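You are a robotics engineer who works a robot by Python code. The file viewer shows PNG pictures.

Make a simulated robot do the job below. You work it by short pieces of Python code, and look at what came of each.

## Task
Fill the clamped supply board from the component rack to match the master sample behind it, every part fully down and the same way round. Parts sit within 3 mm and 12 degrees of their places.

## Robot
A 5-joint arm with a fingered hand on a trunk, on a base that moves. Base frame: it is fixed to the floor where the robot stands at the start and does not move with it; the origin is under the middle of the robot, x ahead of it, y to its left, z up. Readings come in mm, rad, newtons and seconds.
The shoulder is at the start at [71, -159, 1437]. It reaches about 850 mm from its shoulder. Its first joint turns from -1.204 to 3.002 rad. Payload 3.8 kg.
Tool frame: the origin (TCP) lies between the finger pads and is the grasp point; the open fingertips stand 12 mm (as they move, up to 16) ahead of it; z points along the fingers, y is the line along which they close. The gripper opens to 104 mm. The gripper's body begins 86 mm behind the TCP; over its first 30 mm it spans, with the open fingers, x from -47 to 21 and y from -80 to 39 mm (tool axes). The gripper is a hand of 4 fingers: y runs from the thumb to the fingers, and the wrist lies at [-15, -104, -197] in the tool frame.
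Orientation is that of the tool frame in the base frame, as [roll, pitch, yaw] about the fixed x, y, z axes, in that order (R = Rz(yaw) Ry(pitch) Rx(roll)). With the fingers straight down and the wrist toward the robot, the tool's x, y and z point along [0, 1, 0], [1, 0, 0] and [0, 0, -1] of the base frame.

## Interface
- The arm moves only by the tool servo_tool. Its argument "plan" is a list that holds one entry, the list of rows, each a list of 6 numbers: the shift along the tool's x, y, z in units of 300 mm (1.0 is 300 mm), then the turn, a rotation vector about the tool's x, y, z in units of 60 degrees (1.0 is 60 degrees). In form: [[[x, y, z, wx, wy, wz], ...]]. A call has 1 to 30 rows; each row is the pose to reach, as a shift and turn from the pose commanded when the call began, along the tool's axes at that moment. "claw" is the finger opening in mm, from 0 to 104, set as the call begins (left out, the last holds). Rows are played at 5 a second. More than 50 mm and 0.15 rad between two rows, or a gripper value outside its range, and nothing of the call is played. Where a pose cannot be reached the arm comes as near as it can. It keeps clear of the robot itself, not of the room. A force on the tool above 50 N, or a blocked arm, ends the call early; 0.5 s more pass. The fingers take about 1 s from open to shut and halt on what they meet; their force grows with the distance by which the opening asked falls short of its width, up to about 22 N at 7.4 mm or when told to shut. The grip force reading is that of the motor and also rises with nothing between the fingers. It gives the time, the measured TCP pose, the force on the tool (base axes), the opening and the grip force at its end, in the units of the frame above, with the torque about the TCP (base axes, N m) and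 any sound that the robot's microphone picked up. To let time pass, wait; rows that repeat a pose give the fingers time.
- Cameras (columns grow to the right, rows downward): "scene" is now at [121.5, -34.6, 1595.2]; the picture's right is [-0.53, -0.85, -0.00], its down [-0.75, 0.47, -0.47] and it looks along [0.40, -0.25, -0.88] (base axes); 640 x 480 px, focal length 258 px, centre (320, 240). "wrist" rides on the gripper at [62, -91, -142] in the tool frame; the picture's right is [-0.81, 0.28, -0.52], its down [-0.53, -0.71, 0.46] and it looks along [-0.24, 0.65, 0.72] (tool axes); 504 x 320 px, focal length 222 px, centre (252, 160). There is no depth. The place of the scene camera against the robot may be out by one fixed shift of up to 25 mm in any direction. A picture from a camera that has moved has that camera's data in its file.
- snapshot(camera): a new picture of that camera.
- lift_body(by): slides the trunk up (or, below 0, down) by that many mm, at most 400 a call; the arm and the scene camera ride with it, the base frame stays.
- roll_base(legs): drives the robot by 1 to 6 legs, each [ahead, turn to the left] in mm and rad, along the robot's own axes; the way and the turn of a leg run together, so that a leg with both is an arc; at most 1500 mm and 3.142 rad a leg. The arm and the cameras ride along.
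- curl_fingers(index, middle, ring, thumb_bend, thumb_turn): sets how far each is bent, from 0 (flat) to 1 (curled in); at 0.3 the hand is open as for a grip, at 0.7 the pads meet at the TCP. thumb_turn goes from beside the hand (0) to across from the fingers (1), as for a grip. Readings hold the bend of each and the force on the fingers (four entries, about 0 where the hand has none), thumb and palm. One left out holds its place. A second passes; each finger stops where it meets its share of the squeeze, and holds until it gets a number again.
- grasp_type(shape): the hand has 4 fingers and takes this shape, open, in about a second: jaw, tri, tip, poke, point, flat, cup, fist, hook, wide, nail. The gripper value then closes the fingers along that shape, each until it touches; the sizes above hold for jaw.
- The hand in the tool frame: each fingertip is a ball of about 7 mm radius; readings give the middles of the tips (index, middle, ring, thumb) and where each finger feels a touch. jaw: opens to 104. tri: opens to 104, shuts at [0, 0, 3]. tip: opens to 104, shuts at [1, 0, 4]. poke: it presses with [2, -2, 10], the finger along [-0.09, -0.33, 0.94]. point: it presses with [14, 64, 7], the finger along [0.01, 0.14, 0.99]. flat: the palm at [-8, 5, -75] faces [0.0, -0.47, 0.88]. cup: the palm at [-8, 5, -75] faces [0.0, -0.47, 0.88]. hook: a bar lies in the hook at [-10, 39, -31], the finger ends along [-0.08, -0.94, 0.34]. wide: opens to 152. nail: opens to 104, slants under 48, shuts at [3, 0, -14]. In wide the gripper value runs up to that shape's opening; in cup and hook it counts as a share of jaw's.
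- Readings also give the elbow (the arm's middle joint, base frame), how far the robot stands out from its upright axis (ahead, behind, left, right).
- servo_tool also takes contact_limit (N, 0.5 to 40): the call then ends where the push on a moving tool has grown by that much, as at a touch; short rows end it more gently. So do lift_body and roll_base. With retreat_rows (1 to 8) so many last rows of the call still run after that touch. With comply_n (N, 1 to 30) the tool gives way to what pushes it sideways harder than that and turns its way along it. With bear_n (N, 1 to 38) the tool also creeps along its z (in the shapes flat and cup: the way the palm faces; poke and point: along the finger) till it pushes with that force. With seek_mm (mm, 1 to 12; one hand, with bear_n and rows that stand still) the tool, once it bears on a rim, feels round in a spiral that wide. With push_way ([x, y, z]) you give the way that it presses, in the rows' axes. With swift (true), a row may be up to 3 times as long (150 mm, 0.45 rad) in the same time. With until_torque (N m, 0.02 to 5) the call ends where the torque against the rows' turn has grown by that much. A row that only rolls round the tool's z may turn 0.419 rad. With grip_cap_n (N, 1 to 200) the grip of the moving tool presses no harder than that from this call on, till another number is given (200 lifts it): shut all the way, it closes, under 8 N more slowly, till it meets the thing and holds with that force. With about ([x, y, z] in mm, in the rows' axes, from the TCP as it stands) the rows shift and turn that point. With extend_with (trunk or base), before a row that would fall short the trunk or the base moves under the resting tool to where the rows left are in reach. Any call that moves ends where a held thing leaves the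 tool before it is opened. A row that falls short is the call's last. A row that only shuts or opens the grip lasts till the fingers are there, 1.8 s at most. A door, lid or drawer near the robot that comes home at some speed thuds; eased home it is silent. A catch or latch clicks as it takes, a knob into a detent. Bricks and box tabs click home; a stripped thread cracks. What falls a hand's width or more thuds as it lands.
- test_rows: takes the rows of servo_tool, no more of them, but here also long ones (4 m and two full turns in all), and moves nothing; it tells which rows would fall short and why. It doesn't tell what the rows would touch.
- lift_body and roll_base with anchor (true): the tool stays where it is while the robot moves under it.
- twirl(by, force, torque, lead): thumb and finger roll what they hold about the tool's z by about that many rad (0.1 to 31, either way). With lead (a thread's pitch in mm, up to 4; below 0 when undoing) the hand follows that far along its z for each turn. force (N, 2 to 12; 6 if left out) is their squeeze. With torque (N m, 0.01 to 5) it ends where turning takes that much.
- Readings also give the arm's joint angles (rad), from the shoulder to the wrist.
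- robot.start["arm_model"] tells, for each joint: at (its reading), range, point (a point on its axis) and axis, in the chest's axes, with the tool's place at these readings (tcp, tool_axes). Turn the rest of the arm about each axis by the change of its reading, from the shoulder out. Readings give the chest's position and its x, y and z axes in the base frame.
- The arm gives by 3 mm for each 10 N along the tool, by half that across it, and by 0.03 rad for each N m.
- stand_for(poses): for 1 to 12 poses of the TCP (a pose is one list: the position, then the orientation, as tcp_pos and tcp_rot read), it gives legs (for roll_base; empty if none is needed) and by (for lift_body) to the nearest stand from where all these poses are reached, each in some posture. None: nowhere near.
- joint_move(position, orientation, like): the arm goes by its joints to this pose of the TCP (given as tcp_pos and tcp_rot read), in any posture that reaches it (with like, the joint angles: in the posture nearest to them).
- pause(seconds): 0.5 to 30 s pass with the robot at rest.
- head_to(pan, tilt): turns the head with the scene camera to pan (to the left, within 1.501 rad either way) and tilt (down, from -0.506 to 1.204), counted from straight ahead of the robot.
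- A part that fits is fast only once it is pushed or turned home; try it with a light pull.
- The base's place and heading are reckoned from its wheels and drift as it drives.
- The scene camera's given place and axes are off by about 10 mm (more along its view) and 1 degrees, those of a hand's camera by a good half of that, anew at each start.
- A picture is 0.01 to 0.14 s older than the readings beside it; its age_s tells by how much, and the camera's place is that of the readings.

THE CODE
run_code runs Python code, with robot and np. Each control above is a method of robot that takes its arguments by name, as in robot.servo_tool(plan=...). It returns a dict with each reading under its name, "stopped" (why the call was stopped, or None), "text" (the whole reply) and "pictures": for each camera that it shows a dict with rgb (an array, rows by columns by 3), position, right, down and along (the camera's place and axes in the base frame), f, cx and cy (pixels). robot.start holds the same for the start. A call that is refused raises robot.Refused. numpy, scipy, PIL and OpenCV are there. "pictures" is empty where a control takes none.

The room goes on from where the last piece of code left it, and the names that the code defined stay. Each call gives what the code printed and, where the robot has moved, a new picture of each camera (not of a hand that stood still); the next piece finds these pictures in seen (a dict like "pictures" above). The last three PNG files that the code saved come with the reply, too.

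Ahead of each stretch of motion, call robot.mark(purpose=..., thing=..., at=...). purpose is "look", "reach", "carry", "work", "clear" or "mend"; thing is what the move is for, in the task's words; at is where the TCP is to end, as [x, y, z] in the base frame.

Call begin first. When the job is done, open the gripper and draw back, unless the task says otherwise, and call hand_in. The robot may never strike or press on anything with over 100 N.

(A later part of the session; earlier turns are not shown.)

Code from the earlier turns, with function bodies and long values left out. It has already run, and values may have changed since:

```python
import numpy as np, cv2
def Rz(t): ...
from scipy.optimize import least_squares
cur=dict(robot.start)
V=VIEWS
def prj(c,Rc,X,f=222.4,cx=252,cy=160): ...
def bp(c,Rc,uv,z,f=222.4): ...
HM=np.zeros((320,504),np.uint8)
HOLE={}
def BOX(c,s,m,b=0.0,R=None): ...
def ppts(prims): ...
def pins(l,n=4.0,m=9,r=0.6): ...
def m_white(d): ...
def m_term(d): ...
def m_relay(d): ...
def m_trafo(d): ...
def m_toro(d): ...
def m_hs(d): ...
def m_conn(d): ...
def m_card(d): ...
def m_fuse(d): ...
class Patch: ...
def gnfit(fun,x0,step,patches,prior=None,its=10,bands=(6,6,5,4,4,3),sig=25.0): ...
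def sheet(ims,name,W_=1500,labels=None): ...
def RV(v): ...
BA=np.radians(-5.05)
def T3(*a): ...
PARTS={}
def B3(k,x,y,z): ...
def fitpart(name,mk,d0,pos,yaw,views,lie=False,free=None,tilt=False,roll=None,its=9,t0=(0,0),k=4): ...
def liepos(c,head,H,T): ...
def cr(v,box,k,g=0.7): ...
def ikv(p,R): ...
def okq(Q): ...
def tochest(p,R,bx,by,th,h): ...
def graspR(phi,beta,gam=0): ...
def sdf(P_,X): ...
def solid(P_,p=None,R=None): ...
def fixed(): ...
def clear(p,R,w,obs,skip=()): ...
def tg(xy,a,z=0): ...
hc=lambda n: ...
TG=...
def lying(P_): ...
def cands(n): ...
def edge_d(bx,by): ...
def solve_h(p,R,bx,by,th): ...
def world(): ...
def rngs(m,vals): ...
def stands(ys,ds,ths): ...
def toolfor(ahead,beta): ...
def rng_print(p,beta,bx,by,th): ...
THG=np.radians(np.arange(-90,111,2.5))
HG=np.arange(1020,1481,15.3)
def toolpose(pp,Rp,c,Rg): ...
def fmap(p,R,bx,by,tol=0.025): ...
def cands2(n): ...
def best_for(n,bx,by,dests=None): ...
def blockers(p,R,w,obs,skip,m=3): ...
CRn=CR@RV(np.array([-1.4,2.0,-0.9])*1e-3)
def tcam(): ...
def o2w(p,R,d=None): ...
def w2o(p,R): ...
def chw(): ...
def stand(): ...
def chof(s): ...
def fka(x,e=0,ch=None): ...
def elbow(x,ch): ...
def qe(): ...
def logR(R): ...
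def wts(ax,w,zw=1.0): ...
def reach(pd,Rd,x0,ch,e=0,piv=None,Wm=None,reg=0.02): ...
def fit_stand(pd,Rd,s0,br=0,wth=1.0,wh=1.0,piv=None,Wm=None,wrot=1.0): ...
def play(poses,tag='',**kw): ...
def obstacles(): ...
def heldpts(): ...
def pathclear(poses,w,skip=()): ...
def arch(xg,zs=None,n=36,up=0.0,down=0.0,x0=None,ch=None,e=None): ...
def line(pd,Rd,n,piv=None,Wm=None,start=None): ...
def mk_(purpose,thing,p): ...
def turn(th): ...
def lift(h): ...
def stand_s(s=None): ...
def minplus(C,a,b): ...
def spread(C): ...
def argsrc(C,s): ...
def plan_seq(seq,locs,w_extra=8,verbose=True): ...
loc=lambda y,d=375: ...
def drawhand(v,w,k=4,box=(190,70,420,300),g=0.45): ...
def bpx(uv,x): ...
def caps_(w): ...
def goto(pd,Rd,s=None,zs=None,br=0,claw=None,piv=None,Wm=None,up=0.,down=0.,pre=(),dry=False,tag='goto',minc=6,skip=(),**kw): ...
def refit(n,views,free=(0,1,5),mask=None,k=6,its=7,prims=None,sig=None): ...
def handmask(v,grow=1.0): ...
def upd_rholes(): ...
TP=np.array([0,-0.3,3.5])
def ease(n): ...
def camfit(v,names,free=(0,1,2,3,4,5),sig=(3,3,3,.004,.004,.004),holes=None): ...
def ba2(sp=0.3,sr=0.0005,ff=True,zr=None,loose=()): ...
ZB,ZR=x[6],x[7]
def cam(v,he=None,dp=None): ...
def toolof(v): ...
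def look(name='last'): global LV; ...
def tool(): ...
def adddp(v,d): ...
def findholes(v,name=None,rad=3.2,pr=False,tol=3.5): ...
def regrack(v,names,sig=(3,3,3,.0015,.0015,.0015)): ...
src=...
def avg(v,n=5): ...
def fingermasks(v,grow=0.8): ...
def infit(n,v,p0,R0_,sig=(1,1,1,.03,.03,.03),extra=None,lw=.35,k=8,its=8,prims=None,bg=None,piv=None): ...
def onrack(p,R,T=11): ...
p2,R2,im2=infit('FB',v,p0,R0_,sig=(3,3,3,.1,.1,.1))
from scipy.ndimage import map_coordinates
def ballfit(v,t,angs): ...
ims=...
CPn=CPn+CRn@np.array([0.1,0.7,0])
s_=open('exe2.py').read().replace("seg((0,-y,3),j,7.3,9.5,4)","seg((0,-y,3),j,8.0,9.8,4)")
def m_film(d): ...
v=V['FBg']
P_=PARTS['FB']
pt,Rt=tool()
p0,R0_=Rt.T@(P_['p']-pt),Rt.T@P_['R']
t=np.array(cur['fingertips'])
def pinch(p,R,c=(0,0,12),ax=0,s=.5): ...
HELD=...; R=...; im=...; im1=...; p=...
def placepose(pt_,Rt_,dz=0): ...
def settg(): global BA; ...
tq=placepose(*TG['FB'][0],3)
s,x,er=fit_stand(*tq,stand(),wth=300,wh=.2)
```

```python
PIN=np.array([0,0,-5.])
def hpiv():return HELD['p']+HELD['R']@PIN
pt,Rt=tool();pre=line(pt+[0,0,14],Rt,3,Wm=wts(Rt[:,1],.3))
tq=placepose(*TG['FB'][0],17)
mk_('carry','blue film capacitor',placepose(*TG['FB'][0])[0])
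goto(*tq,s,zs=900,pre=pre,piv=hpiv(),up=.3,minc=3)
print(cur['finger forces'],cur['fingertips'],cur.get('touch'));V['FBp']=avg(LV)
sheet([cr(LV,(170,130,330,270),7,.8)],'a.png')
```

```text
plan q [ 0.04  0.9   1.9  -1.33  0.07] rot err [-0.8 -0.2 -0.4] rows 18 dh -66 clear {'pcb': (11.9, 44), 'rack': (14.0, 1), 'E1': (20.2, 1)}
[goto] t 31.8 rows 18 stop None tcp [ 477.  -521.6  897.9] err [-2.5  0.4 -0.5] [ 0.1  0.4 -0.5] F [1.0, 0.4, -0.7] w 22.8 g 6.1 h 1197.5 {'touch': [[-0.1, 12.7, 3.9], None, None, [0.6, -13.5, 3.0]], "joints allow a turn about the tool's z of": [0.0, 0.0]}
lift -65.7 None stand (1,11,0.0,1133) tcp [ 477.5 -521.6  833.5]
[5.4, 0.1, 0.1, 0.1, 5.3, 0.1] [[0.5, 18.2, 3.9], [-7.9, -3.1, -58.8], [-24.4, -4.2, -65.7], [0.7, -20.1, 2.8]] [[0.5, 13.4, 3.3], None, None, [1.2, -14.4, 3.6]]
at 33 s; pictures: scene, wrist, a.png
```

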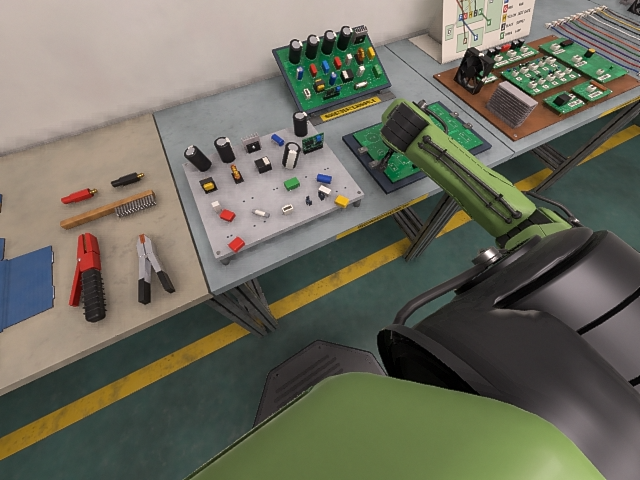

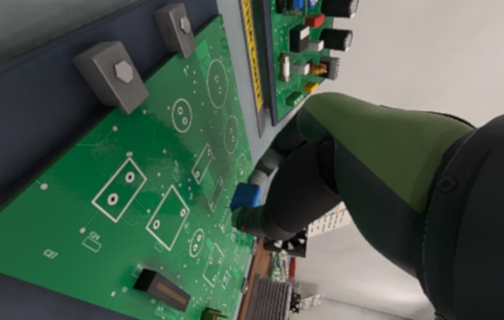

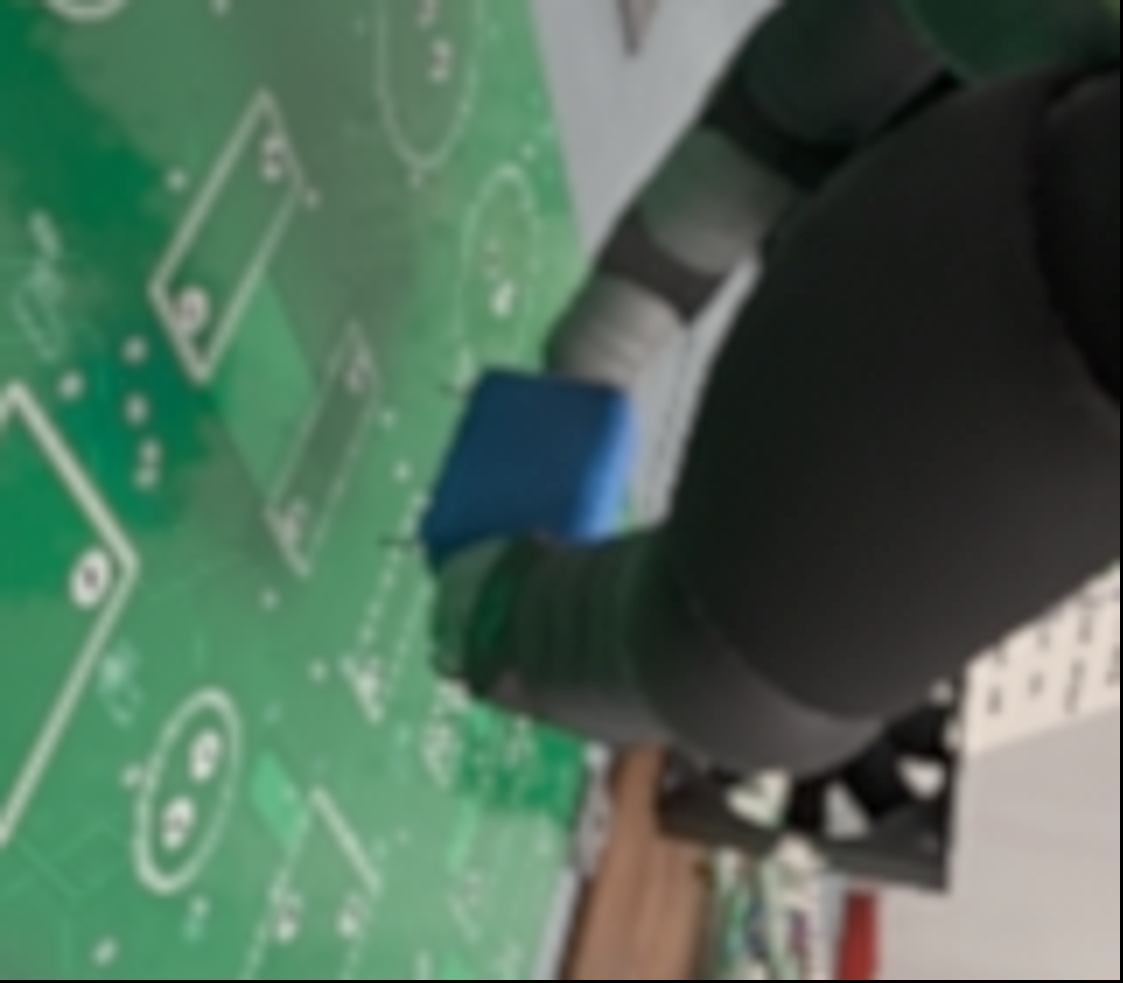

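```python
src=r'''
TB_=(360,590,-725,-395);TS=4
def inpcb(X,m=1.5):
    d=(X[...,:2]-PCBC)@Rz(BA)[:2,:2];return(np.abs(d[...,0])<95-m)&(np.abs(d[...,1])<144-m)
def partmask(v,grow=2,names=None):
    m=np.zeros((320,504),np.uint8);c,Rc=cam(v);p,R=toolof(v);L=[]
    for n,P_ in PARTS.items():
        pr=[a for a in P_['mk'](P_['d']) if a['m']!=9]
        if HELD and HELD['n']==n:L.append((ppts(P_['mk'](P_['d']))@HELD['R'].T+HELD['p'])@R.T+p)
        else:L.append(ppts(pr)@P_['R'].T+P_['p'])
    for n,o in fixed().items():
        if n[:3] in('cla','soc','cli'):X=ppts(o['pr'])@o['R'].T+o['p'];X[:,2]=np.maximum(X[:,2],ZB);L.append(X)
    for X in L:
        if(((X-c)@Rc)[:,2]>15).all():cv2.fillConvexPoly(m,cv2.convexHull(np.clip(prj(c,Rc,X),-3000,3000).astype(np.int32)),1)
    return cv2.dilate(m,np.ones((2*grow+1,2*grow+1),np.uint8))
def addtex(v,hm=None):
    global TEX,TEXQ
    x0,x1,y0,y1=TB_;c,Rc=cam(v);xs=x1-(np.arange((x1-x0)*TS)+.5)/TS;ys=y1-(np.arange((y1-y0)*TS)+.5)/TS;X=np.stack(np.broadcast_arrays(xs[:,None],ys[None],ZB),-1)
    uv=prj(c,Rc,X).astype(np.float32);J=np.stack([np.gradient(uv,axis=0),np.gradient(uv,axis=1)],-1)*TS;a=(J**2).sum((-1,-2));dt=np.abs(np.linalg.det(J));q=np.sqrt(np.maximum(a-np.sqrt(np.maximum(a*a-4*dt*dt,0)),0)/2)
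    m=(handmask(v,6) if hm is None else hm)|partmask(v);m[[0,1,-1,-2]]=1;m[:,[0,1,-1,-2]]=1
    ok=(cv2.remap(m,uv[...,0],uv[...,1],cv2.INTER_NEAREST,borderValue=1)==0)&inpcb(X,0)&(((X-c)@Rc)[...,2]>20);q=q*ok
    im=cv2.remap(v['rgb'],uv[...,0]-.5,uv[...,1]-.5,cv2.INTER_CUBIC).astype(np.float32);g=im[...,0]*.6+im[...,1]*.2+im[...,2]*.2
    w=ok.astype(np.float32);g=(g-cv2.GaussianBlur(g*w,(0,0),14)/(cv2.GaussianBlur(w,(0,0),14)+1e-4))*w
    b=q>TEXQ;TEX[b]=g[b];TEXQ[b]=q[b]
def rendtex(c,Rc,ss=2):
    yy,xx=(np.mgrid[0:320*ss,0:504*ss]+.5)/ss;X=bp(c,Rc,np.stack([xx,yy],-1),ZB);fr=((X-c)@Rc)[...,2]>10
    mx=((TB_[3]-X[...,1])*TS-.5).astype(np.float32);my=((TB_[1]-X[...,0])*TS-.5).astype(np.float32)
    im=cv2.remap(TEX,mx,my,cv2.INTER_LINEAR);ok=(cv2.remap(TEXQ,mx,my,cv2.INTER_NEAREST)>0)&fr&inpcb(X)
    return cv2.resize(im*ok,(504,320),interpolation=cv2.INTER_AREA),cv2.resize(ok.astype(np.float32),(504,320),interpolation=cv2.INTER_AREA)>.99
def regpcb(v,sig=(4,4,2,.002,.002,.01),ms=(5,2,2),hw=8,show=False):
    I=v['rgb'].astype(np.float32);g=I[...,0]*.6+I[...,1]*.2+I[...,2]*.2;hp=lambda a:cv2.GaussianBlur(a,(0,0),.7)-cv2.GaussianBlur(a,(0,0),2.5);G=hp(g);tot=np.zeros(6);sig=np.array(sig)
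    for m in ms:
        c,Rc=cam(v);T,ok=rendtex(c,Rc);T=hp(T);ok&=(handmask(v,5)|partmask(v))==0;ok=cv2.erode(ok.astype(np.uint8),np.ones((2*hw+1,2*hw+1),np.uint8))>0;U=[];W2=[];S2=[]
        gy,gx=np.gradient(T)
        for i in range(hw+m+1,319-hw-m,6):
            for j in range(hw+m+1,503-hw-m,6):
                if not ok[i,j]:continue
                sl=np.s_[i-hw:i+hw,j-hw:j+hw]
                if T[sl].std()<1.0:continue
                r=cv2.matchTemplate(G[i-hw-m:i+hw+m,j-hw-m:j+hw+m],T[sl],cv2.TM_CCOEFF_NORMED);a,b=np.unravel_index(r.argmax(),r.shape)
                if r[a,b]<.7 or min(a,b)==0 or max(a,b)==2*m:continue
                n=r[a-1:a+2,b-1:b+2];Hh=np.array([[n[1,0]-2*n[1,1]+n[1,2],(n[2,2]+n[0,0]-n[0,2]-n[2,0])/4],[0,n[0,1]-2*n[1,1]+n[2,1]]]);Hh[1,0]=Hh[0,1];ev,E=np.linalg.eigh(-Hh)
                if ev[0]<.01:continue
                d=-np.linalg.solve(Hh,[(n[1,2]-n[1,0])/2,(n[2,1]-n[0,1])/2])
                if np.abs(d).max()>1:continue
                U.append((j,i));W2.append((j+b-m+d[0],i+a-m+d[1]));S2.append((E*np.sqrt(ev/.3)).T)
        if len(U)<8:print('regpcb: too few',len(U));return None
        X=bp(c,Rc,np.array(U,float),ZB);W2=np.array(W2);S2=np.array(S2)
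        f=lambda d:np.r_[np.einsum('nij,nj->ni',S2,prj(c+d[:3],RV(d[3:])@Rc,X)-W2).ravel()/.5,(tot+d)/sig]
        s=least_squares(f,np.zeros(6),loss='soft_l1',f_scale=.7,x_scale=[1,1,1,.005,.005,.005]);adddp(v,s.x);tot+=s.x
    print('regpcb',tot[:3].round(2),(tot[3:]*1e3).round(1),'n',len(U),'res',round(float(np.median(np.abs(s.fun[:-6])))*.5,2));return tot
def parts_now():
    p,R=tool();return p+R@HELD['p'],R@HELD['R']
def offs(tgt,pinl=((11.25,0),(-11.25,0))):
    p,R=parts_now();pt_,Rt_=tgt;print('leads vs holes (part axes)',[(Rt_.T@(p+R@np.array([x,y,-5.])-pt_)-[x,y,0]).round(2).tolist() for x,y in pinl],'tilt/yaw',np.degrees(Rt_.T@logR(R@Rt_.T)).round(1))
def holeview(v,dn,im_box=(200,160,290,240),k=9,g=.8):
    im=cr(v,im_box,k,g).copy();c,Rc=cam(v)
    for h in HOLE.get(dn,[]):
        uv=(prj(c,Rc,np.r_[h,ZB])-im_box[:2])*k;cv2.drawMarker(im,(int(uv[0]),int(uv[1])),(255,0,0),cv2.MARKER_CROSS,9,1)
    if HELD:
        p,R=parts_now();P_=PARTS[HELD['n']]
        for a in P_['mk'](P_['d']):
            if a['m']==9:
                uv=(prj(c,Rc,p+R@np.r_[a['c'][:2],-5])-im_box[:2])*k;cv2.drawMarker(im,(int(uv[0]),int(uv[1])),(255,255,0),cv2.MARKER_TILTED_CROSS,7,1)
    return im
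'''
open('vis3.py','w').write(src);exec(src)
PCBC=np.array([474.5,-563.0]);TEX=np.zeros((230*TS,330*TS),np.float32);TEXQ=TEX.copy()
H_=HELD;HELD=None
for k in('b1','b2'):addtex(V[k],cv2.dilate(HM,np.ones((5,5),np.uint8)))
HELD=H_
v=V['FBp'];regpcb(v);t=np.array(cur['fingertips'])
p,R,im=infit('FB',v,HELD['p'],HELD['R'],sig=(.7,.5,.7,.03,.15,.03),lw=1)
print([(R.T@(t[i]-p)).round(2) for i in(0,3)]);HELD.update(p=p,R=R);offs(TG['FB'][0])
sheet([im,holeview(v,'FB',k=7)],'a.png',W_=1600)
```

```text
regpcb [-0.3   0.79  0.27] [ 0.2 -0.4  1.3] n 571 res 0.09
FB infit [-0.1   0.55 -0.19  1.37  1.42  0.92] sd [0.11 0.17 0.21 0.63 0.57 0.44] rms 5.9
[array([17.5 ,  3.8 , 13.14]), array([-20.81,   3.58,  12.63])]
leads vs holes (part axes) [[-1.9, 1.3, 13.08], [-1.88, 2.19, 13.12]] tilt/yaw [ 0.8  0.1 -2.3]
at 33 s; pictures: a.png
```

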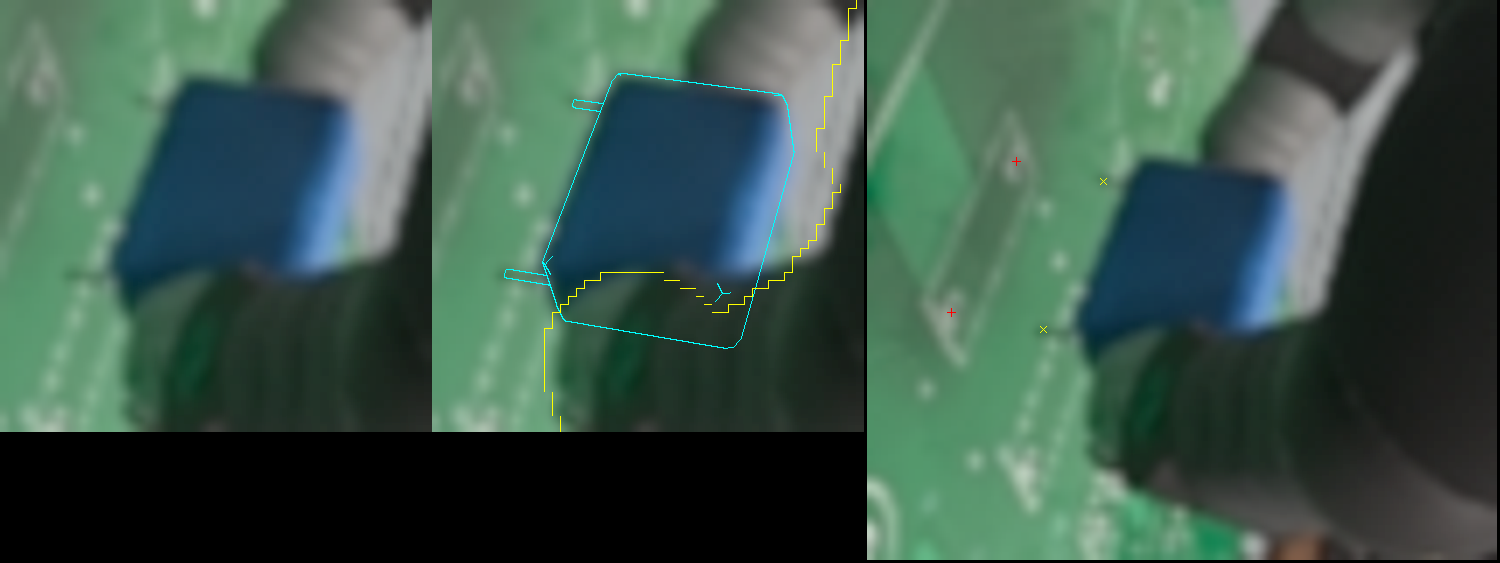

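```python
def pinch(p,R,ax=0,s=.5):
    t=np.array(cur['fingertips']);return [((R.T@((t[0]+t[3])/2-p))[ax]+0.3)/s]
p,R,im=infit('FB',v,HELD['p'],HELD['R'],sig=(1,1,1,.02,.1,.02),lw=1,extra=lambda p,R:pinch(p,R,s=.25))
print([(R.T@(t[i]-p)).round(2) for i in(0,3)]);HELD.update(p=p,R=R);offs(TG['FB'][0])
def alignrows(tgt,dz,n=3,ax=0,off=(0,0),w=.35):
    Wm=wts(tgt[1][:,ax],w,1.5);tq=placepose(tgt[0]+tgt[1]@np.r_[off,0],tgt[1],dz);ps=line(*tq,ease(n) if n>1 else 1,piv=hpiv(),Wm=Wm)
    print('residual turn',np.degrees(tgt[1].T@logR(ps[-1][1]@tq[1].T)).round(1));return ps
tgt=TG['FB'][0]
r=play(alignrows(tgt,7,4),'align');v=avg(LV);regpcb(v);offs(tgt)
sheet([holeview(v,'FB',(205,170,275,230),14)],'a.png')
```

```text
FB infit [ 0.47 -0.8  -1.16  0.31  0.01 -0.14] sd [0.11 0.15 0.2  0.6  0.59 0.4 ] rms 6.0
[array([18.35,  2.69, 12.87]), array([-19.96,   2.37,  12.16])]
leads vs holes (part axes) [[-2.8, 2.47, 13.41], [-2.78, 3.41, 13.57]] tilt/yaw [ 0.8  0.4 -2.4]
residual turn [0.5 0.  0. ]
[align] t 34.4 rows 4 stop None tcp [ 480.4 -524.6  820.7] err [ 0.8 -0.9 -1.5] [ 0.   0.1 -0.1] F [0.5, 0.4, 1.3] w 22.9 g 5.9 h 1132.7 {'touch': [[-0.8, 13.6, 3.8], None, None, [0.8, -14.4, 3.2]], "joints allow a turn about the tool's z of": [0.0, 0.0]}
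regpcb [-0.68  0.39  0.61] [ 0.6 -0.9  0.7] n 520 res 0.1
leads vs holes (part axes) [[0.24, -0.34, 1.05], [0.24, -0.32, 1.09]] tilt/yaw [ 0.6  0.1 -0.1]
at 34 s; pictures: scene, wrist, a.png
```

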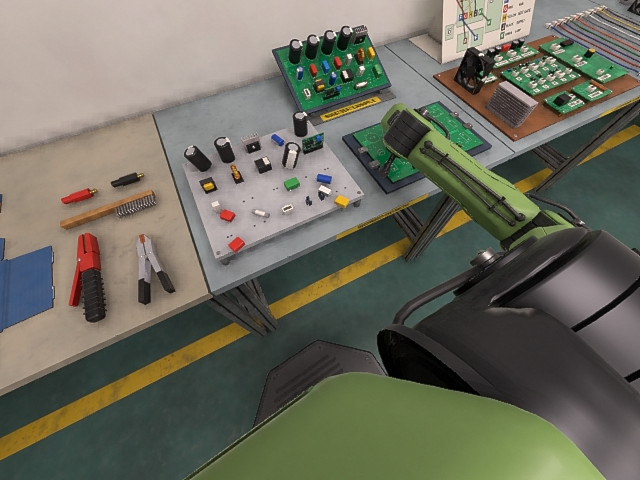

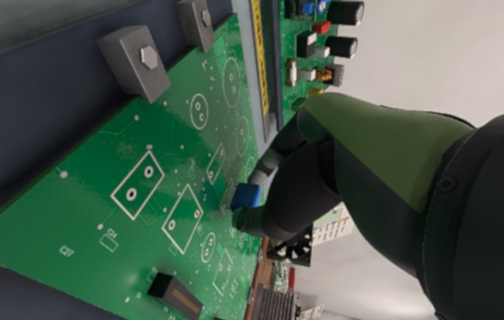

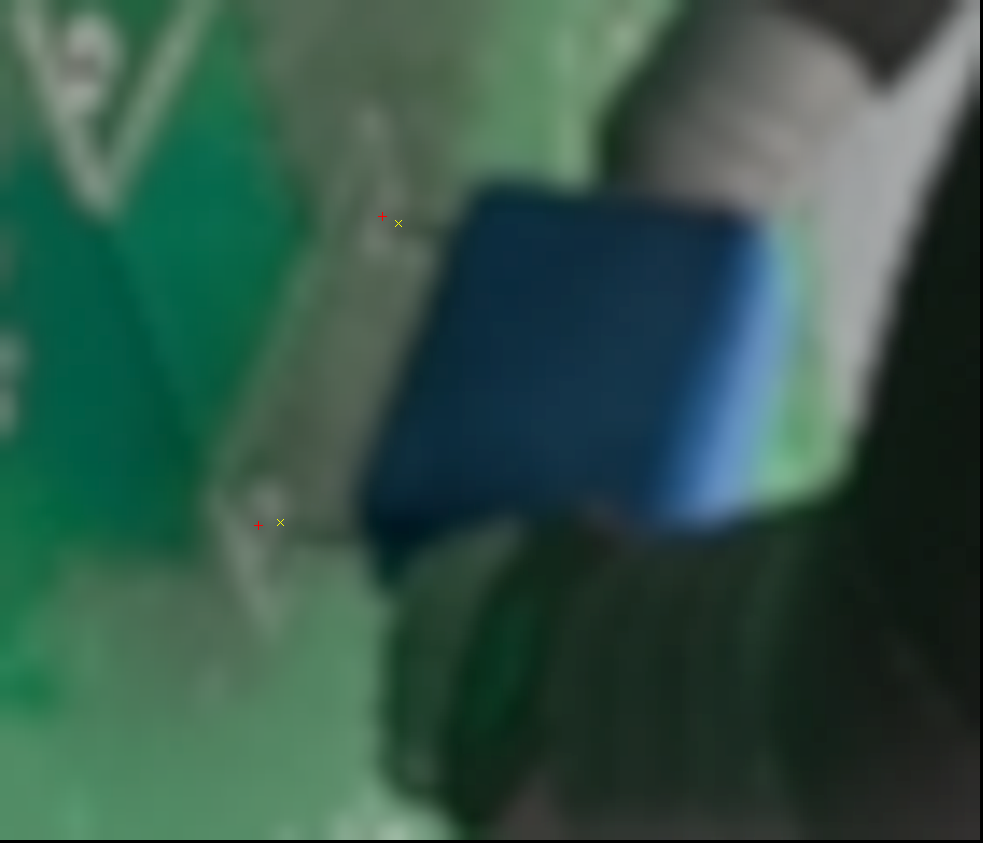

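```python
r=play(alignrows(tgt,-0.3,5,off=(.3,.3)),'insert',contact_limit=3);v=avg(LV);regpcb(v);offs(tgt)
p,R,im=infit('FB',v,HELD['p'],HELD['R'],sig=(.5,.4,.5,.03,.15,.03),lw=1);H0=dict(HELD);HELD.update(p=p,R=R);offs(tgt)
print(cur['finger forces'],cur['fingertips'])
sheet([im,holeview(v,'FB',(205,170,275,230),8)],'a.png')
```

```text
residual turn [1.1 0.1 0. ]
[insert] t 35.5 rows 5 stop stopped in row 3: the force on the tool changed by as much as was asked; the commanded pose now lies on the row's line, as far along as the tool got tcp [ 479.5 -523.5  820.7] err [-0.5  0.1  5.7] [-0.5  0.2 -0.1] F [-0.6, -0.5, 1.3] w 23.7 g 11.0 h 1132.7 {'touch': [[-0.7, 13.7, 3.4], None, None, [1.1, -13.2, 3.1]], "joints allow a turn about the tool's z of": [0.0, 0.0], 'stopped in row 3': "the force on the tool changed by as much as was asked; the commanded pose now lies on the row's line, as far along as the tool got"}
regpcb [ 0.07  0.33 -0.23] [ 0.2 -0.2  2. ] n 506 res 0.09
leads vs holes (part axes) [[0.12, 0.76, 0.16], [0.12, 0.76, 0.24]] tilt/yaw [0.7 0.2 0. ]
FB infit [-0.48  0.3  -0.35  1.15 -4.33  0.61] sd [0.12 0.18 0.22 0.7  0.56 0.42] rms 5.7
leads vs holes (part axes) [[0.29, -0.9, 0.92], [0.3, -0.35, 1.04]] tilt/yaw [-3.6  0.3 -1.4]
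[9.0, 0.0, 0.0, 0.0, 9.2, 0.0] [[0.5, 18.2, 3.9], [-7.9, -3.1, -58.8], [-24.4, -4.2, -65.7], [1.2, -19.8, 3.2]]
at 36 s; pictures: scene, wrist, a.png
```

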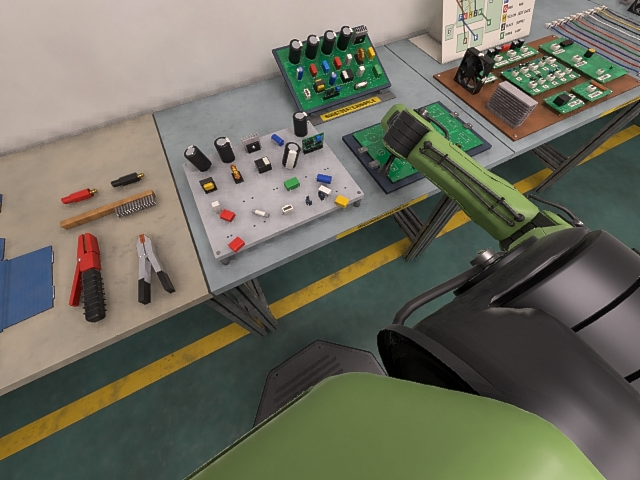

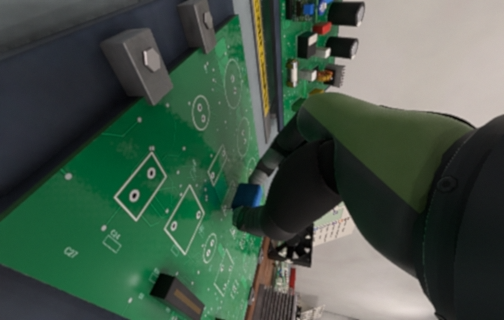

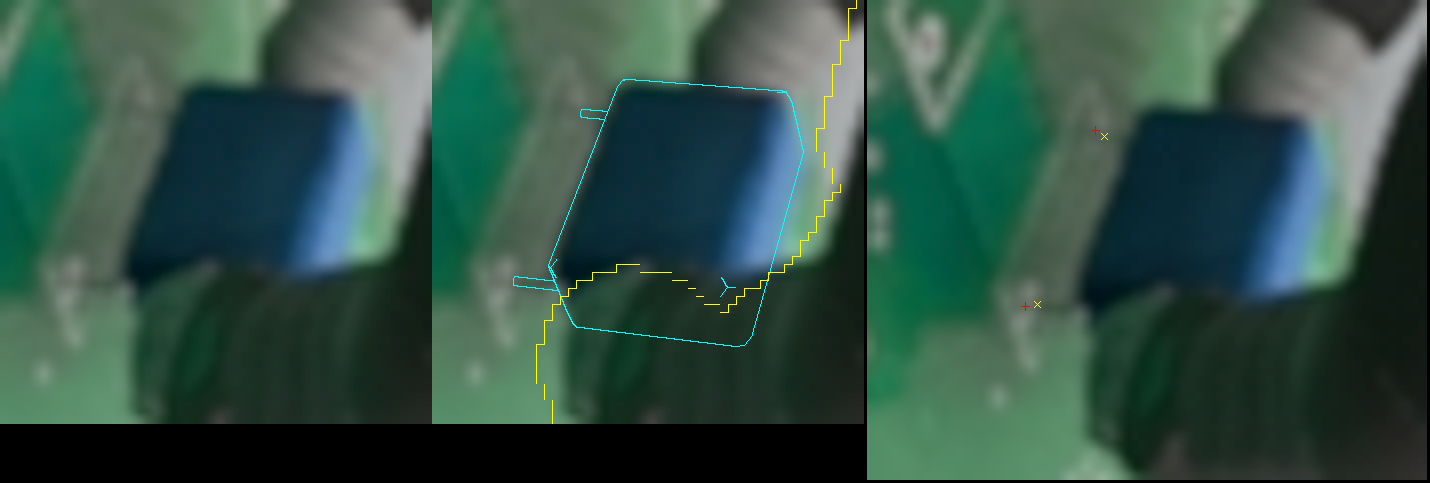

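```python
V['FBc']=v;pt,Rt=tool()
def contact(p,R,L=5.1,s=.15):
    X=(np.array([[11.25,0,-L],[-11.25,0,-L]])@R.T+p)@Rt.T+pt;return (X[:,2]-ZB)/s
H1=dict(HELD)
for nm,ex in(('vision only',None),('contact',contact),('contact+pinch',lambda p,R:np.r_[contact(p,R),pinch(p,R,s=.5)])):
    p,R,im=infit('FB',v,H1['p'],H1['R'],sig=(3,3,3,.03,.15,.03),lw=1,extra=ex);HELD.update(p=p,R=R);print(nm,np.round(pinch(p,R,s=1),2));offs(tgt)
HELD=dict(H1)
# same model on the resting part, seen the same way, as a check of the depth it gives
vd=V['FBd'];ptd,Rtd=toolof(vd);P_=PARTS['FB'];p0,R0_=Rtd.T@(P_['p']-ptd),Rtd.T@P_['R']
p,R,im=infit('FB',vd,p0,R0_,sig=(3,3,3,.01,.01,.03),lw=1,piv=p0);print('depth change',(p-p0)@np.array([-.35,.5,.79]))
g=v['rgb'].astype(np.float32).mean(2)[180:216,218:246];g=cv2.resize(g,None,fx=20,fy=20,interpolation=cv2.INTER_CUBIC);g=np.clip((g-50)*3.2,0,255).astype(np.uint8);g=np.dstack([g]*3)
for h in HOLE['FB']:
    for rr in(1.0,2.7):
        uv=(prj(*cam(v),np.array([np.r_[h+rr*np.array([np.cos(a),np.sin(a)]),ZB] for a in np.linspace(0,6.28,30)]))-[218,180])*20;cv2.polylines(g,[uv.astype(np.int32)],True,(255,0,0),1)
sheet([g,im],'a.png')
```

```text
FB infit [-0.03  0.12 -0.13  0.93 -0.55  0.14] sd [0.15 0.24 0.3  0.71 0.63 0.46] rms 5.7
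vision only [-0.74]
leads vs holes (part axes) [[0.2, -1.14, 0.97], [0.22, -0.27, 1.27]] tilt/yaw [-4.2  0.8 -2.2]
FB infit [-0.93  1.56  2.33 -0.24  0.74 -0.14] sd [0.15 0.2  0.24 0.66 0.6  0.46] rms 5.7
contact [-2.34]
leads vs holes (part axes) [[1.97, -2.93, 0.11], [1.98, -2.5, 0.22]] tilt/yaw [-2.9  0.3 -1.1]
FB infit [-0.41  0.72  1.55 -0.89  1.08 -0.37] sd [0.14 0.2  0.22 0.66 0.63 0.44] rms 5.9
contact+pinch [-1.43]
leads vs holes (part axes) [[1.22, -1.8, 0.23], [1.22, -1.62, 0.25]] tilt/yaw [-2.6  0.  -0.5]
FB infit [-0.73  1.78  2.86 -0.19 -0.28 -0.  ] sd [0.18 0.26 0.38 0.48 0.53 0.52] rms 5.3
depth change 3.40373747062778
at 36 s; pictures: a.png
```

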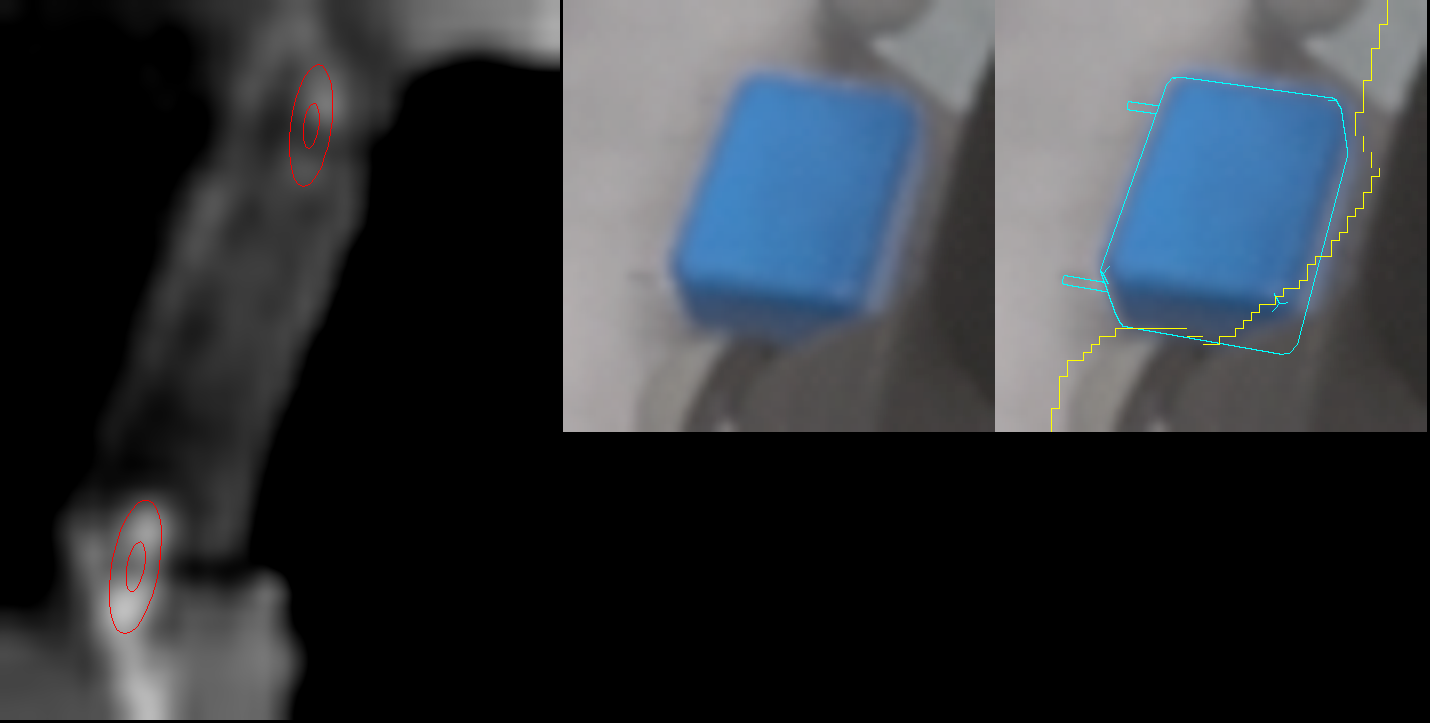

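```python
p,R,im=infit('FB',v,H1['p'],H1['R'],sig=(3,3,3,.015,.15,.015),lw=1,extra=lambda p,R:np.r_[contact(p,R),pinch(p,R,s=.45)]);HELD.update(p=p,R=R);offs(tgt)
def peckrows(tgt,off=(0,0),up=1.3,to=-.3,ax=0,w=.35):
    pp,Rp=parts_now();x,e=qe();ch=chw();Wm=wts(tgt[1][:,ax],w,1.5);pt,Rt=tool();piv=hpiv();tip=pt+Rt@piv;goal=tgt[0]+tgt[1]@np.r_[off,0];Rd=tgt[1]@HELD['R'].T;out=[]
    way=[(tip+[0,0,up]+.3*(goal-tip)*[1,1,0],.3),(goal+[0,0,up],1),(goal+[0,0,up*.5],1),(goal+[0,0,-1],1),(goal+[0,0,-3],1),(goal+[0,0,to-5],1)]
    for t_,u in way:
        R=RV(logR(Rd@Rt.T)*u)@Rt;x,p,R=reach(t_-R@piv,R,x,ch,e,piv,Wm);out.append((p,R))
    print('residual turn',np.degrees(tgt[1].T@logR(out[-1][1]@Rd.T)).round(1));return out
def hinge(v,lw=1,s=.25):
    p,R,im=infit(HELD['n'],v,HELD['p'],HELD['R'],sig=(s,s,s,.008,.15,.008),lw=lw,its=6);HELD.update(p=p,R=R);return im
r=play(peckrows(tgt),'peck',contact_limit=3);v=avg(LV);regpcb(v);offs(tgt);im=hinge(v);offs(tgt);print(cur['finger forces'])
sheet([im,holeview(v,'FB',(205,170,275,230),8)],'a.png')
```

```text
FB infit [-0.28  0.64  1.41 -0.58  0.92 -0.27] sd [0.15 0.2  0.22 0.53 0.6  0.39] rms 5.9
leads vs holes (part axes) [[1.07, -1.73, 0.21], [1.07, -1.43, 0.27]] tilt/yaw [-2.7  0.2 -0.8]
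residual turn [-2.4 -0.1 -0.1]
[peck] t 37.1 rows 6 stop None tcp [ 479.  -522.6  815.8] err [ 0.2 -1.1  0.8] [ 0.  -0.2 -0.1] F [0.7, 0.2, 1.3] w 23.4 g 5.7 h 1132.8 {'touch': [[0.0, 12.9, 3.9], None, None, [1.3, -14.8, 3.2]], "joints allow a turn about the tool's z of": [0.0, 0.0]}
regpcb [-0.5   0.41 -0.11] [ 0.1 -1.2  1.1] n 442 res 0.1
leads vs holes (part axes) [[0.07, -0.58, -4.39], [0.07, -0.53, -4.55]] tilt/yaw [-2.3 -0.4 -0.1]
FB infit [-0.31  0.01 -0.12  0.02  3.82  0.23] sd [0.11 0.16 0.18 0.39 0.75 0.34] rms 5.8
leads vs holes (part axes) [[0.07, 0.5, -4.31], [0.07, 0.57, -4.46]] tilt/yaw [ 1.5 -0.4 -0.2]
[5.7, 0.0, 0.0, 0.1, 5.3, 0.0]
at 37 s; pictures: scene, wrist, a.png
```

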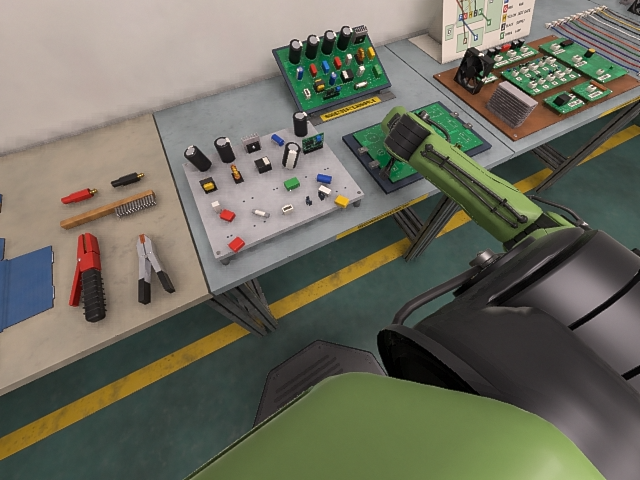

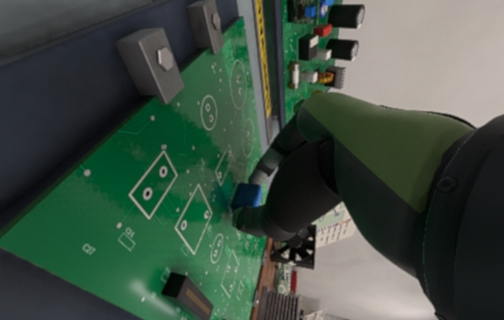

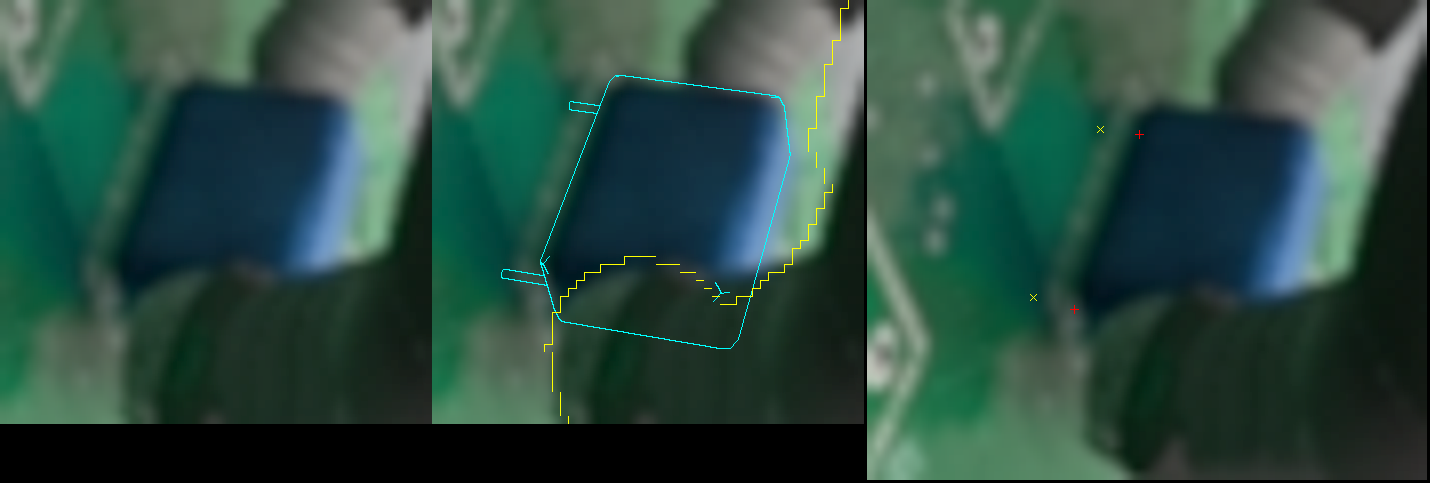

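```python
def press(d=3.0,lim=7,n=3,ax=None,tag='press'):
    pt,Rt=tool();ps=line(pt+[0,0,-d],Rt,n,piv=hpiv() if HELD else None,Wm=wts(Rt[:,1],.4));return play(ps,tag,contact_limit=lim)
mk_('work','blue film capacitor',tool()[0])
r=press(3.5,7);v=avg(LV,2);regpcb(v);offs(tgt);im=hinge(v);offs(tgt);print(cur['finger forces'],cur.get('sound'))
sheet([im],'a.png')
```

```text
[press] t 38.0 rows 3 stop None tcp [ 479.2 -522.4  814.4] err [ 0.5 -0.2  2.1] [-0.2 -0.   0.1] F [1.0, -0.5, 6.3] w 23.9 g 14.1 h 1132.8 {'touch': [[0.4, 14.5, 3.1], None, None, [0.0, -13.3, 2.9]], "joints allow a turn about the tool's z of": [0.0, 0.0]}
regpcb [-0.7   0.08  0.01] [ 0.  -0.6  0.7] n 416 res 0.1
leads vs holes (part axes) [[0.04, 0.36, -5.64], [0.04, 0.38, -5.81]] tilt/yaw [ 1.6 -0.4 -0. ]
FB infit [-0.12  0.08 -0.16 -0.02  2.37 -0.28] sd [0.14 0.16 0.19 0.41 0.98 0.34] rms 5.3
leads vs holes (part axes) [[0.02, 1.2, -5.62], [0.03, 1.11, -5.67]] tilt/yaw [ 4.  -0.1  0.2]
[12.1, 0.0, 0.1, 0.1, 11.9, 0.1] None
at 38 s; pictures: scene, wrist, a.png
```

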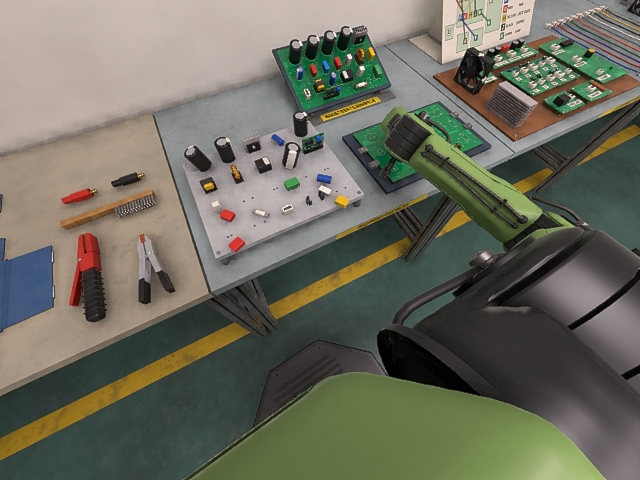

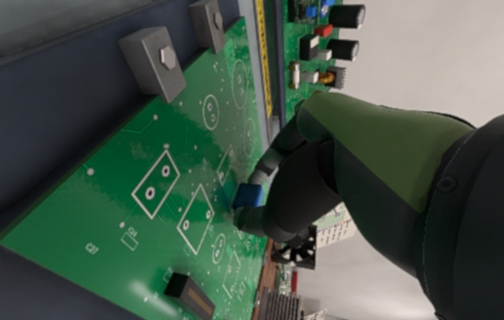

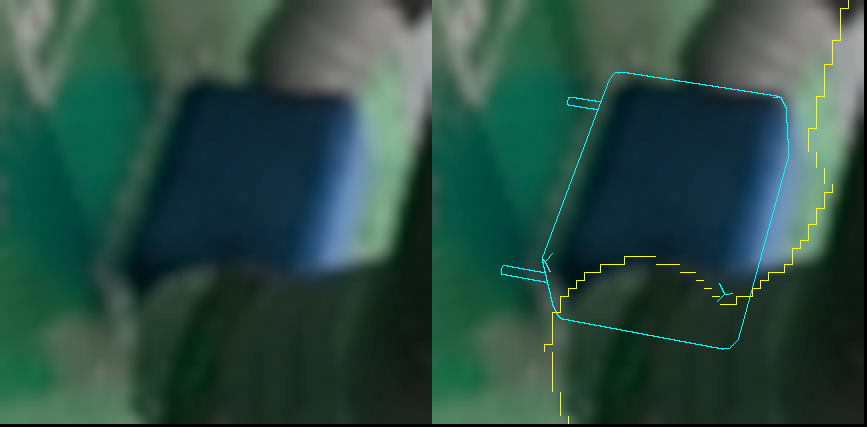

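```python
addtex(V['FBp'])
DONE={}
def placed(n,dn,ti):
    global HELD
    PARTS[n].update(p=TG[dn][ti][0].copy(),R=TG[dn][ti][1].copy());DONE[n]=dn;HELD=None
placed('FB','FB',0)
def cands2(n):
    o=cands(n)
    if n in('CA','CB','CC','CD'):o=[x for x in o if x[2]==0]
    if lying(PARTS[n]):
        up=PARTS[n]['R'].T@[0,0,1];o=[(np.array([0,0,c[2]+.5])+up*(9-{'E':8,'W':6}.get(n[0],5.5)),phi,b,g,w) for c,phi,b,g,w in o if b in(45,50,-40,-45)]
    if n=='TR':o+=[(np.array([0,0,14.]),f,b,0,26) for f in(0,180) for b in(-12,0,12)]
    return o
WB0=dict(PARTS['WB']);PARTS['WB']=dict(WB0,p=WB0['p']+WB0['R']@[0,0,20])
SEQ=[('FY','FY',('WB',)),('RB','R2'),('WA','W2'),('RA','R1'),('WB','W1'),('E1','EB'),('CC','C4'),('TB','TB',('RL',)),('HS','HS'),('E2','EA'),('TO','TO'),('TR','TR'),('RL','RL'),('CN','CN'),('CD','C3'),('CB','C2'),('CA','C1'),('KD','KD'),('FU','FU')]
PL=plan_seq(SEQ,[stand()[:2],loc(-120),loc(-200),loc(-280),loc(-360)])
SEQ2=[SEQ[i] for i in(0,1,4,5,2,3)]
PL2=plan_seq(SEQ2,[stand()[:2]])
PARTS['WB']=WB0
```

```text
no way E2 4
no way RL 4
cost 42.107034848029095
FY FY phi,b,w,ti 180 -40 (26, 1) 0 (1,11,-20.0,1311) -> 0 (-33,-360,25.0,1295)
RB R2 phi,b,w,ti 180 -40 (26, 1) 0 (-33,-360,65.0,1311) -> 0 (-33,-360,30.0,1326)
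WA W2 phi,b,w,ti 0 24 (12, 0) 0 (-33,-360,27.5,1341) -> 0 (-33,-360,32.5,1341)
RA R1 phi,b,w,ti 0 45 (26, 0) 0 (-33,-360,82.5,1341) -> 0 (-33,-360,72.5,1341)
WB W1 phi,b,w,ti 180 -40 (12, 1) 0 (-33,-360,60.0,1341) -> 0 (-33,-360,47.5,1448)
E1 EB phi,b,w,ti 141 -45 (16, 0) 0 (-33,-360,75.0,1418) -> 0 (-33,-360,60.0,1418)
CC C4 phi,b,w,ti 75 0 (34, 0) 0 (-33,-360,67.5,1387) -> 0 (-33,-360,67.5,1387)
TB TB phi,b,w,ti 0 45 (30.3, 0) 0 (-33,-360,90.0,1265) -> 0 (-33,-360,40.0,1234)
HS HS phi,b,w,ti 0 0 (14, 0) 0 (-19,-200,40.0,1311) -> 0 (-19,-200,40.0,1372)
TO TO phi,b,w,ti 0 -12 (32, 0) 0 (-19,-200,47.5,1372) -> 0 (-19,-200,45.0,1418)
TR TR phi,b,w,ti 0 0 (26, 0) 0 (-19,-200,60.0,1311) -> 0 (-19,-200,25.0,1311)
CN CN phi,b,w,ti 270 -24 (12, 0) 0 (-19,-200,25.0,1295) -> 0 (-19,-200,40.0,1295)
CD C3 phi,b,w,ti 345 0 (34, 0) 0 (-19,-200,35.0,1357) -> 0 (-19,-200,37.5,1357)
CB C2 phi,b,w,ti 15 0 (34, 0) 0 (-19,-200,35.0,1357) -> 0 (-19,-200,35.0,1357)
CA C1 phi,b,w,ti 330 0 (34, 0) 0 (-19,-200,30.0,1357) -> 0 (-19,-200,20.0,1357)
KD KD phi,b,w,ti 0 0 (1.6, 0) 0 (-19,-200,22.5,1357) -> 0 (-19,-200,20.0,1357)
FU FU phi,b,w,ti 90 0 (38, 1) 0 (-19,-200,12.5,1357) -> 0 (-19,-200,12.5,1357)
no way RB 6
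cost 19.037500000000012
FY FY phi,b,w,ti 0 45 (26, 0) 0 (1,11,47.5,1448) -> 0 (1,11,-15.0,1311)
WB W1 phi,b,w,ti 0 45 (12, 0) 0 (1,11,-22.5,1311) -> 0 (1,11,0.0,1265)
E1 EB phi,b,w,ti -39 45 (16, 0) 0 (1,11,2.5,1311) -> 0 (1,11,7.5,1326)
WA W2 phi,b,w,ti 0 24 (12, 1) 0 (1,11,50.0,1341) -> 0 (1,11,12.5,1280)
RA R1 phi,b,w,ti 0 45 (26, 0) 0 (1,11,42.5,1265) -> 0 (1,11,17.5,1234)
at 38 s; pictures: none, as the robot has not moved
```

```python
PARTS['WB']=dict(WB0,p=WB0['p']+WB0['R']@[0,0,20])
SEQ=[('FY','FY',('WB',)),('RB','R2'),('RL','RL'),('WA','W2'),('RA','R1'),('WB','W1'),('E1','EB'),('CC','C4'),('TB','TB'),('HS','HS'),('TO','TO'),('TR','TR'),('CN','CN'),('CD','C3'),('CB','C2'),('CA','C1'),('KD','KD'),('FU','FU')]
for ys in([-200],[-280],[-360]):
    PL=plan_seq(SEQ,[stand()[:2]]+[loc(y) for y in ys],verbose=ys[0]==-280)
PARTS['WB']=WB0
for b in(-40,-45,45,50):
  for c,phi,b_,g,w in cands2('FY'):
    if b_!=b:continue
    Rg=graspR(phi,b);tp=toolpose(PARTS['FY']['p'],PARTS['FY']['R'],c,Rg);tq=toolpose(*TG['FY'][int(b<0)],c,Rg)
    print(b,blockers(*tp,34,obstacles(),('FY',),6))
    for l in(stand()[:2],loc(-280)):
        print('  ',l.round(),[[(round(np.degrees(THG[i])),round(HG[F[0,i]].mean())) for i in range(0,len(THG),4) if F[0,i].any()] for F in(fmap(*tp,*l)[0],fmap(*tq,*l)[0])])
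```

```text
cost 43.99250000000009
cost 43.99617918517138
FY FY phi,b,w,ti 180 -40 (26, 1) 0 (1,11,-20.0,1311) -> 0 (-26,-280,37.5,1326)
RB R2 phi,b,w,ti 180 -40 (26, 1) 0 (-26,-280,65.0,1402) -> 0 (-26,-280,47.5,1418)
RL RL phi,b,w,ti 90 12 (31, 0) 0 (-26,-280,60.0,1372) -> 0 (-26,-280,60.0,1402)
WA W2 phi,b,w,ti 0 12 (12, 0) 0 (-26,-280,87.5,1372) -> 0 (-26,-280,65.0,1387)
RA R1 phi,b,w,ti 0 45 (26, 0) 0 (-26,-280,80.0,1387) -> 0 (-26,-280,80.0,1387)
WB W1 phi,b,w,ti 180 -40 (12, 1) 0 (-26,-280,57.5,1387) -> 0 (-26,-280,40.0,1387)
E1 EB phi,b,w,ti 141 -45 (16, 0) 0 (-26,-280,65.0,1387) -> 0 (-26,-280,52.5,1387)
CC C4 phi,b,w,ti 60 0 (34, 0) 0 (-26,-280,55.0,1372) -> 0 (-26,-280,55.0,1372)
TB TB phi,b,w,ti 0 45 (30.3, 0) 0 (-26,-280,92.5,1280) -> 0 (-26,-280,22.5,1204)
HS HS phi,b,w,ti 0 0 (14, 0) 0 (-26,-280,45.0,1204) -> 0 (-26,-280,35.0,1357)
TO TO phi,b,w,ti 0 0 (32, 0) 0 (-26,-280,65.0,1357) -> 0 (-26,-280,30.0,1357)
TR TR phi,b,w,ti 0 0 (26, 0) 0 (-26,-280,70.0,1341) -> 0 (-26,-280,32.5,1341)
CN CN phi,b,w,ti 0 0 (20, 0) 0 (-26,-280,72.5,1341) -> 0 (-26,-280,27.5,1341)
CD C3 phi,b,w,ti 0 0 (34, 0) 0 (-26,-280,35.0,1357) -> 0 (-26,-280,40.0,1372)
CB C2 phi,b,w,ti 15 0 (34, 0) 0 (-26,-280,47.5,1357) -> 0 (-26,-280,40.0,1357)
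CA C1 phi,b,w,ti 330 0 (34, 0) 0 (-26,-280,42.5,1357) -> 0 (-26,-280,42.5,1418)
KD KD phi,b,w,ti 270 0 (54, 0) 0 (-26,-280,52.5,1433) -> 0 (-26,-280,35.0,1433)
FU FU phi,b,w,ti 90 0 (38, 1) 0 (-26,-280,35.0,1433) -> 0 (-26,-280,27.5,1433)
cost 45.05520485018752
-40 {'rack': 2, 'WB': 4}
   [ 1. 11.] [[(-20, 1395)], []]
   [ -26. -280.] [[], [(40, 1326)]]
-45 {'rack': 2, 'WB': 4}
   [ 1. 11.] [[(-20, 1380)], []]
   [ -26. -280.] [[], []]
45 {'rack': 1, 'cradle': 5, 'WB': 3}
   [ 1. 11.] [[(50, 1479)], [(-30, 1081), (-20, 1249), (-10, 1303), (0, 1326), (10, 1318)]]
   [ -26. -280.] [[], [(10, 1096), (20, 1188), (30, 1249)]]
50 {'rack': 1, 'cradle': 5, 'WB': 3}
   [ 1. 11.] [[], [(-20, 1127), (-10, 1204), (0, 1242), (10, 1234)]]
   [ -26. -280.] [[], [(20, 1158)]]
at 38 s; pictures: none, as the robot has not moved
```

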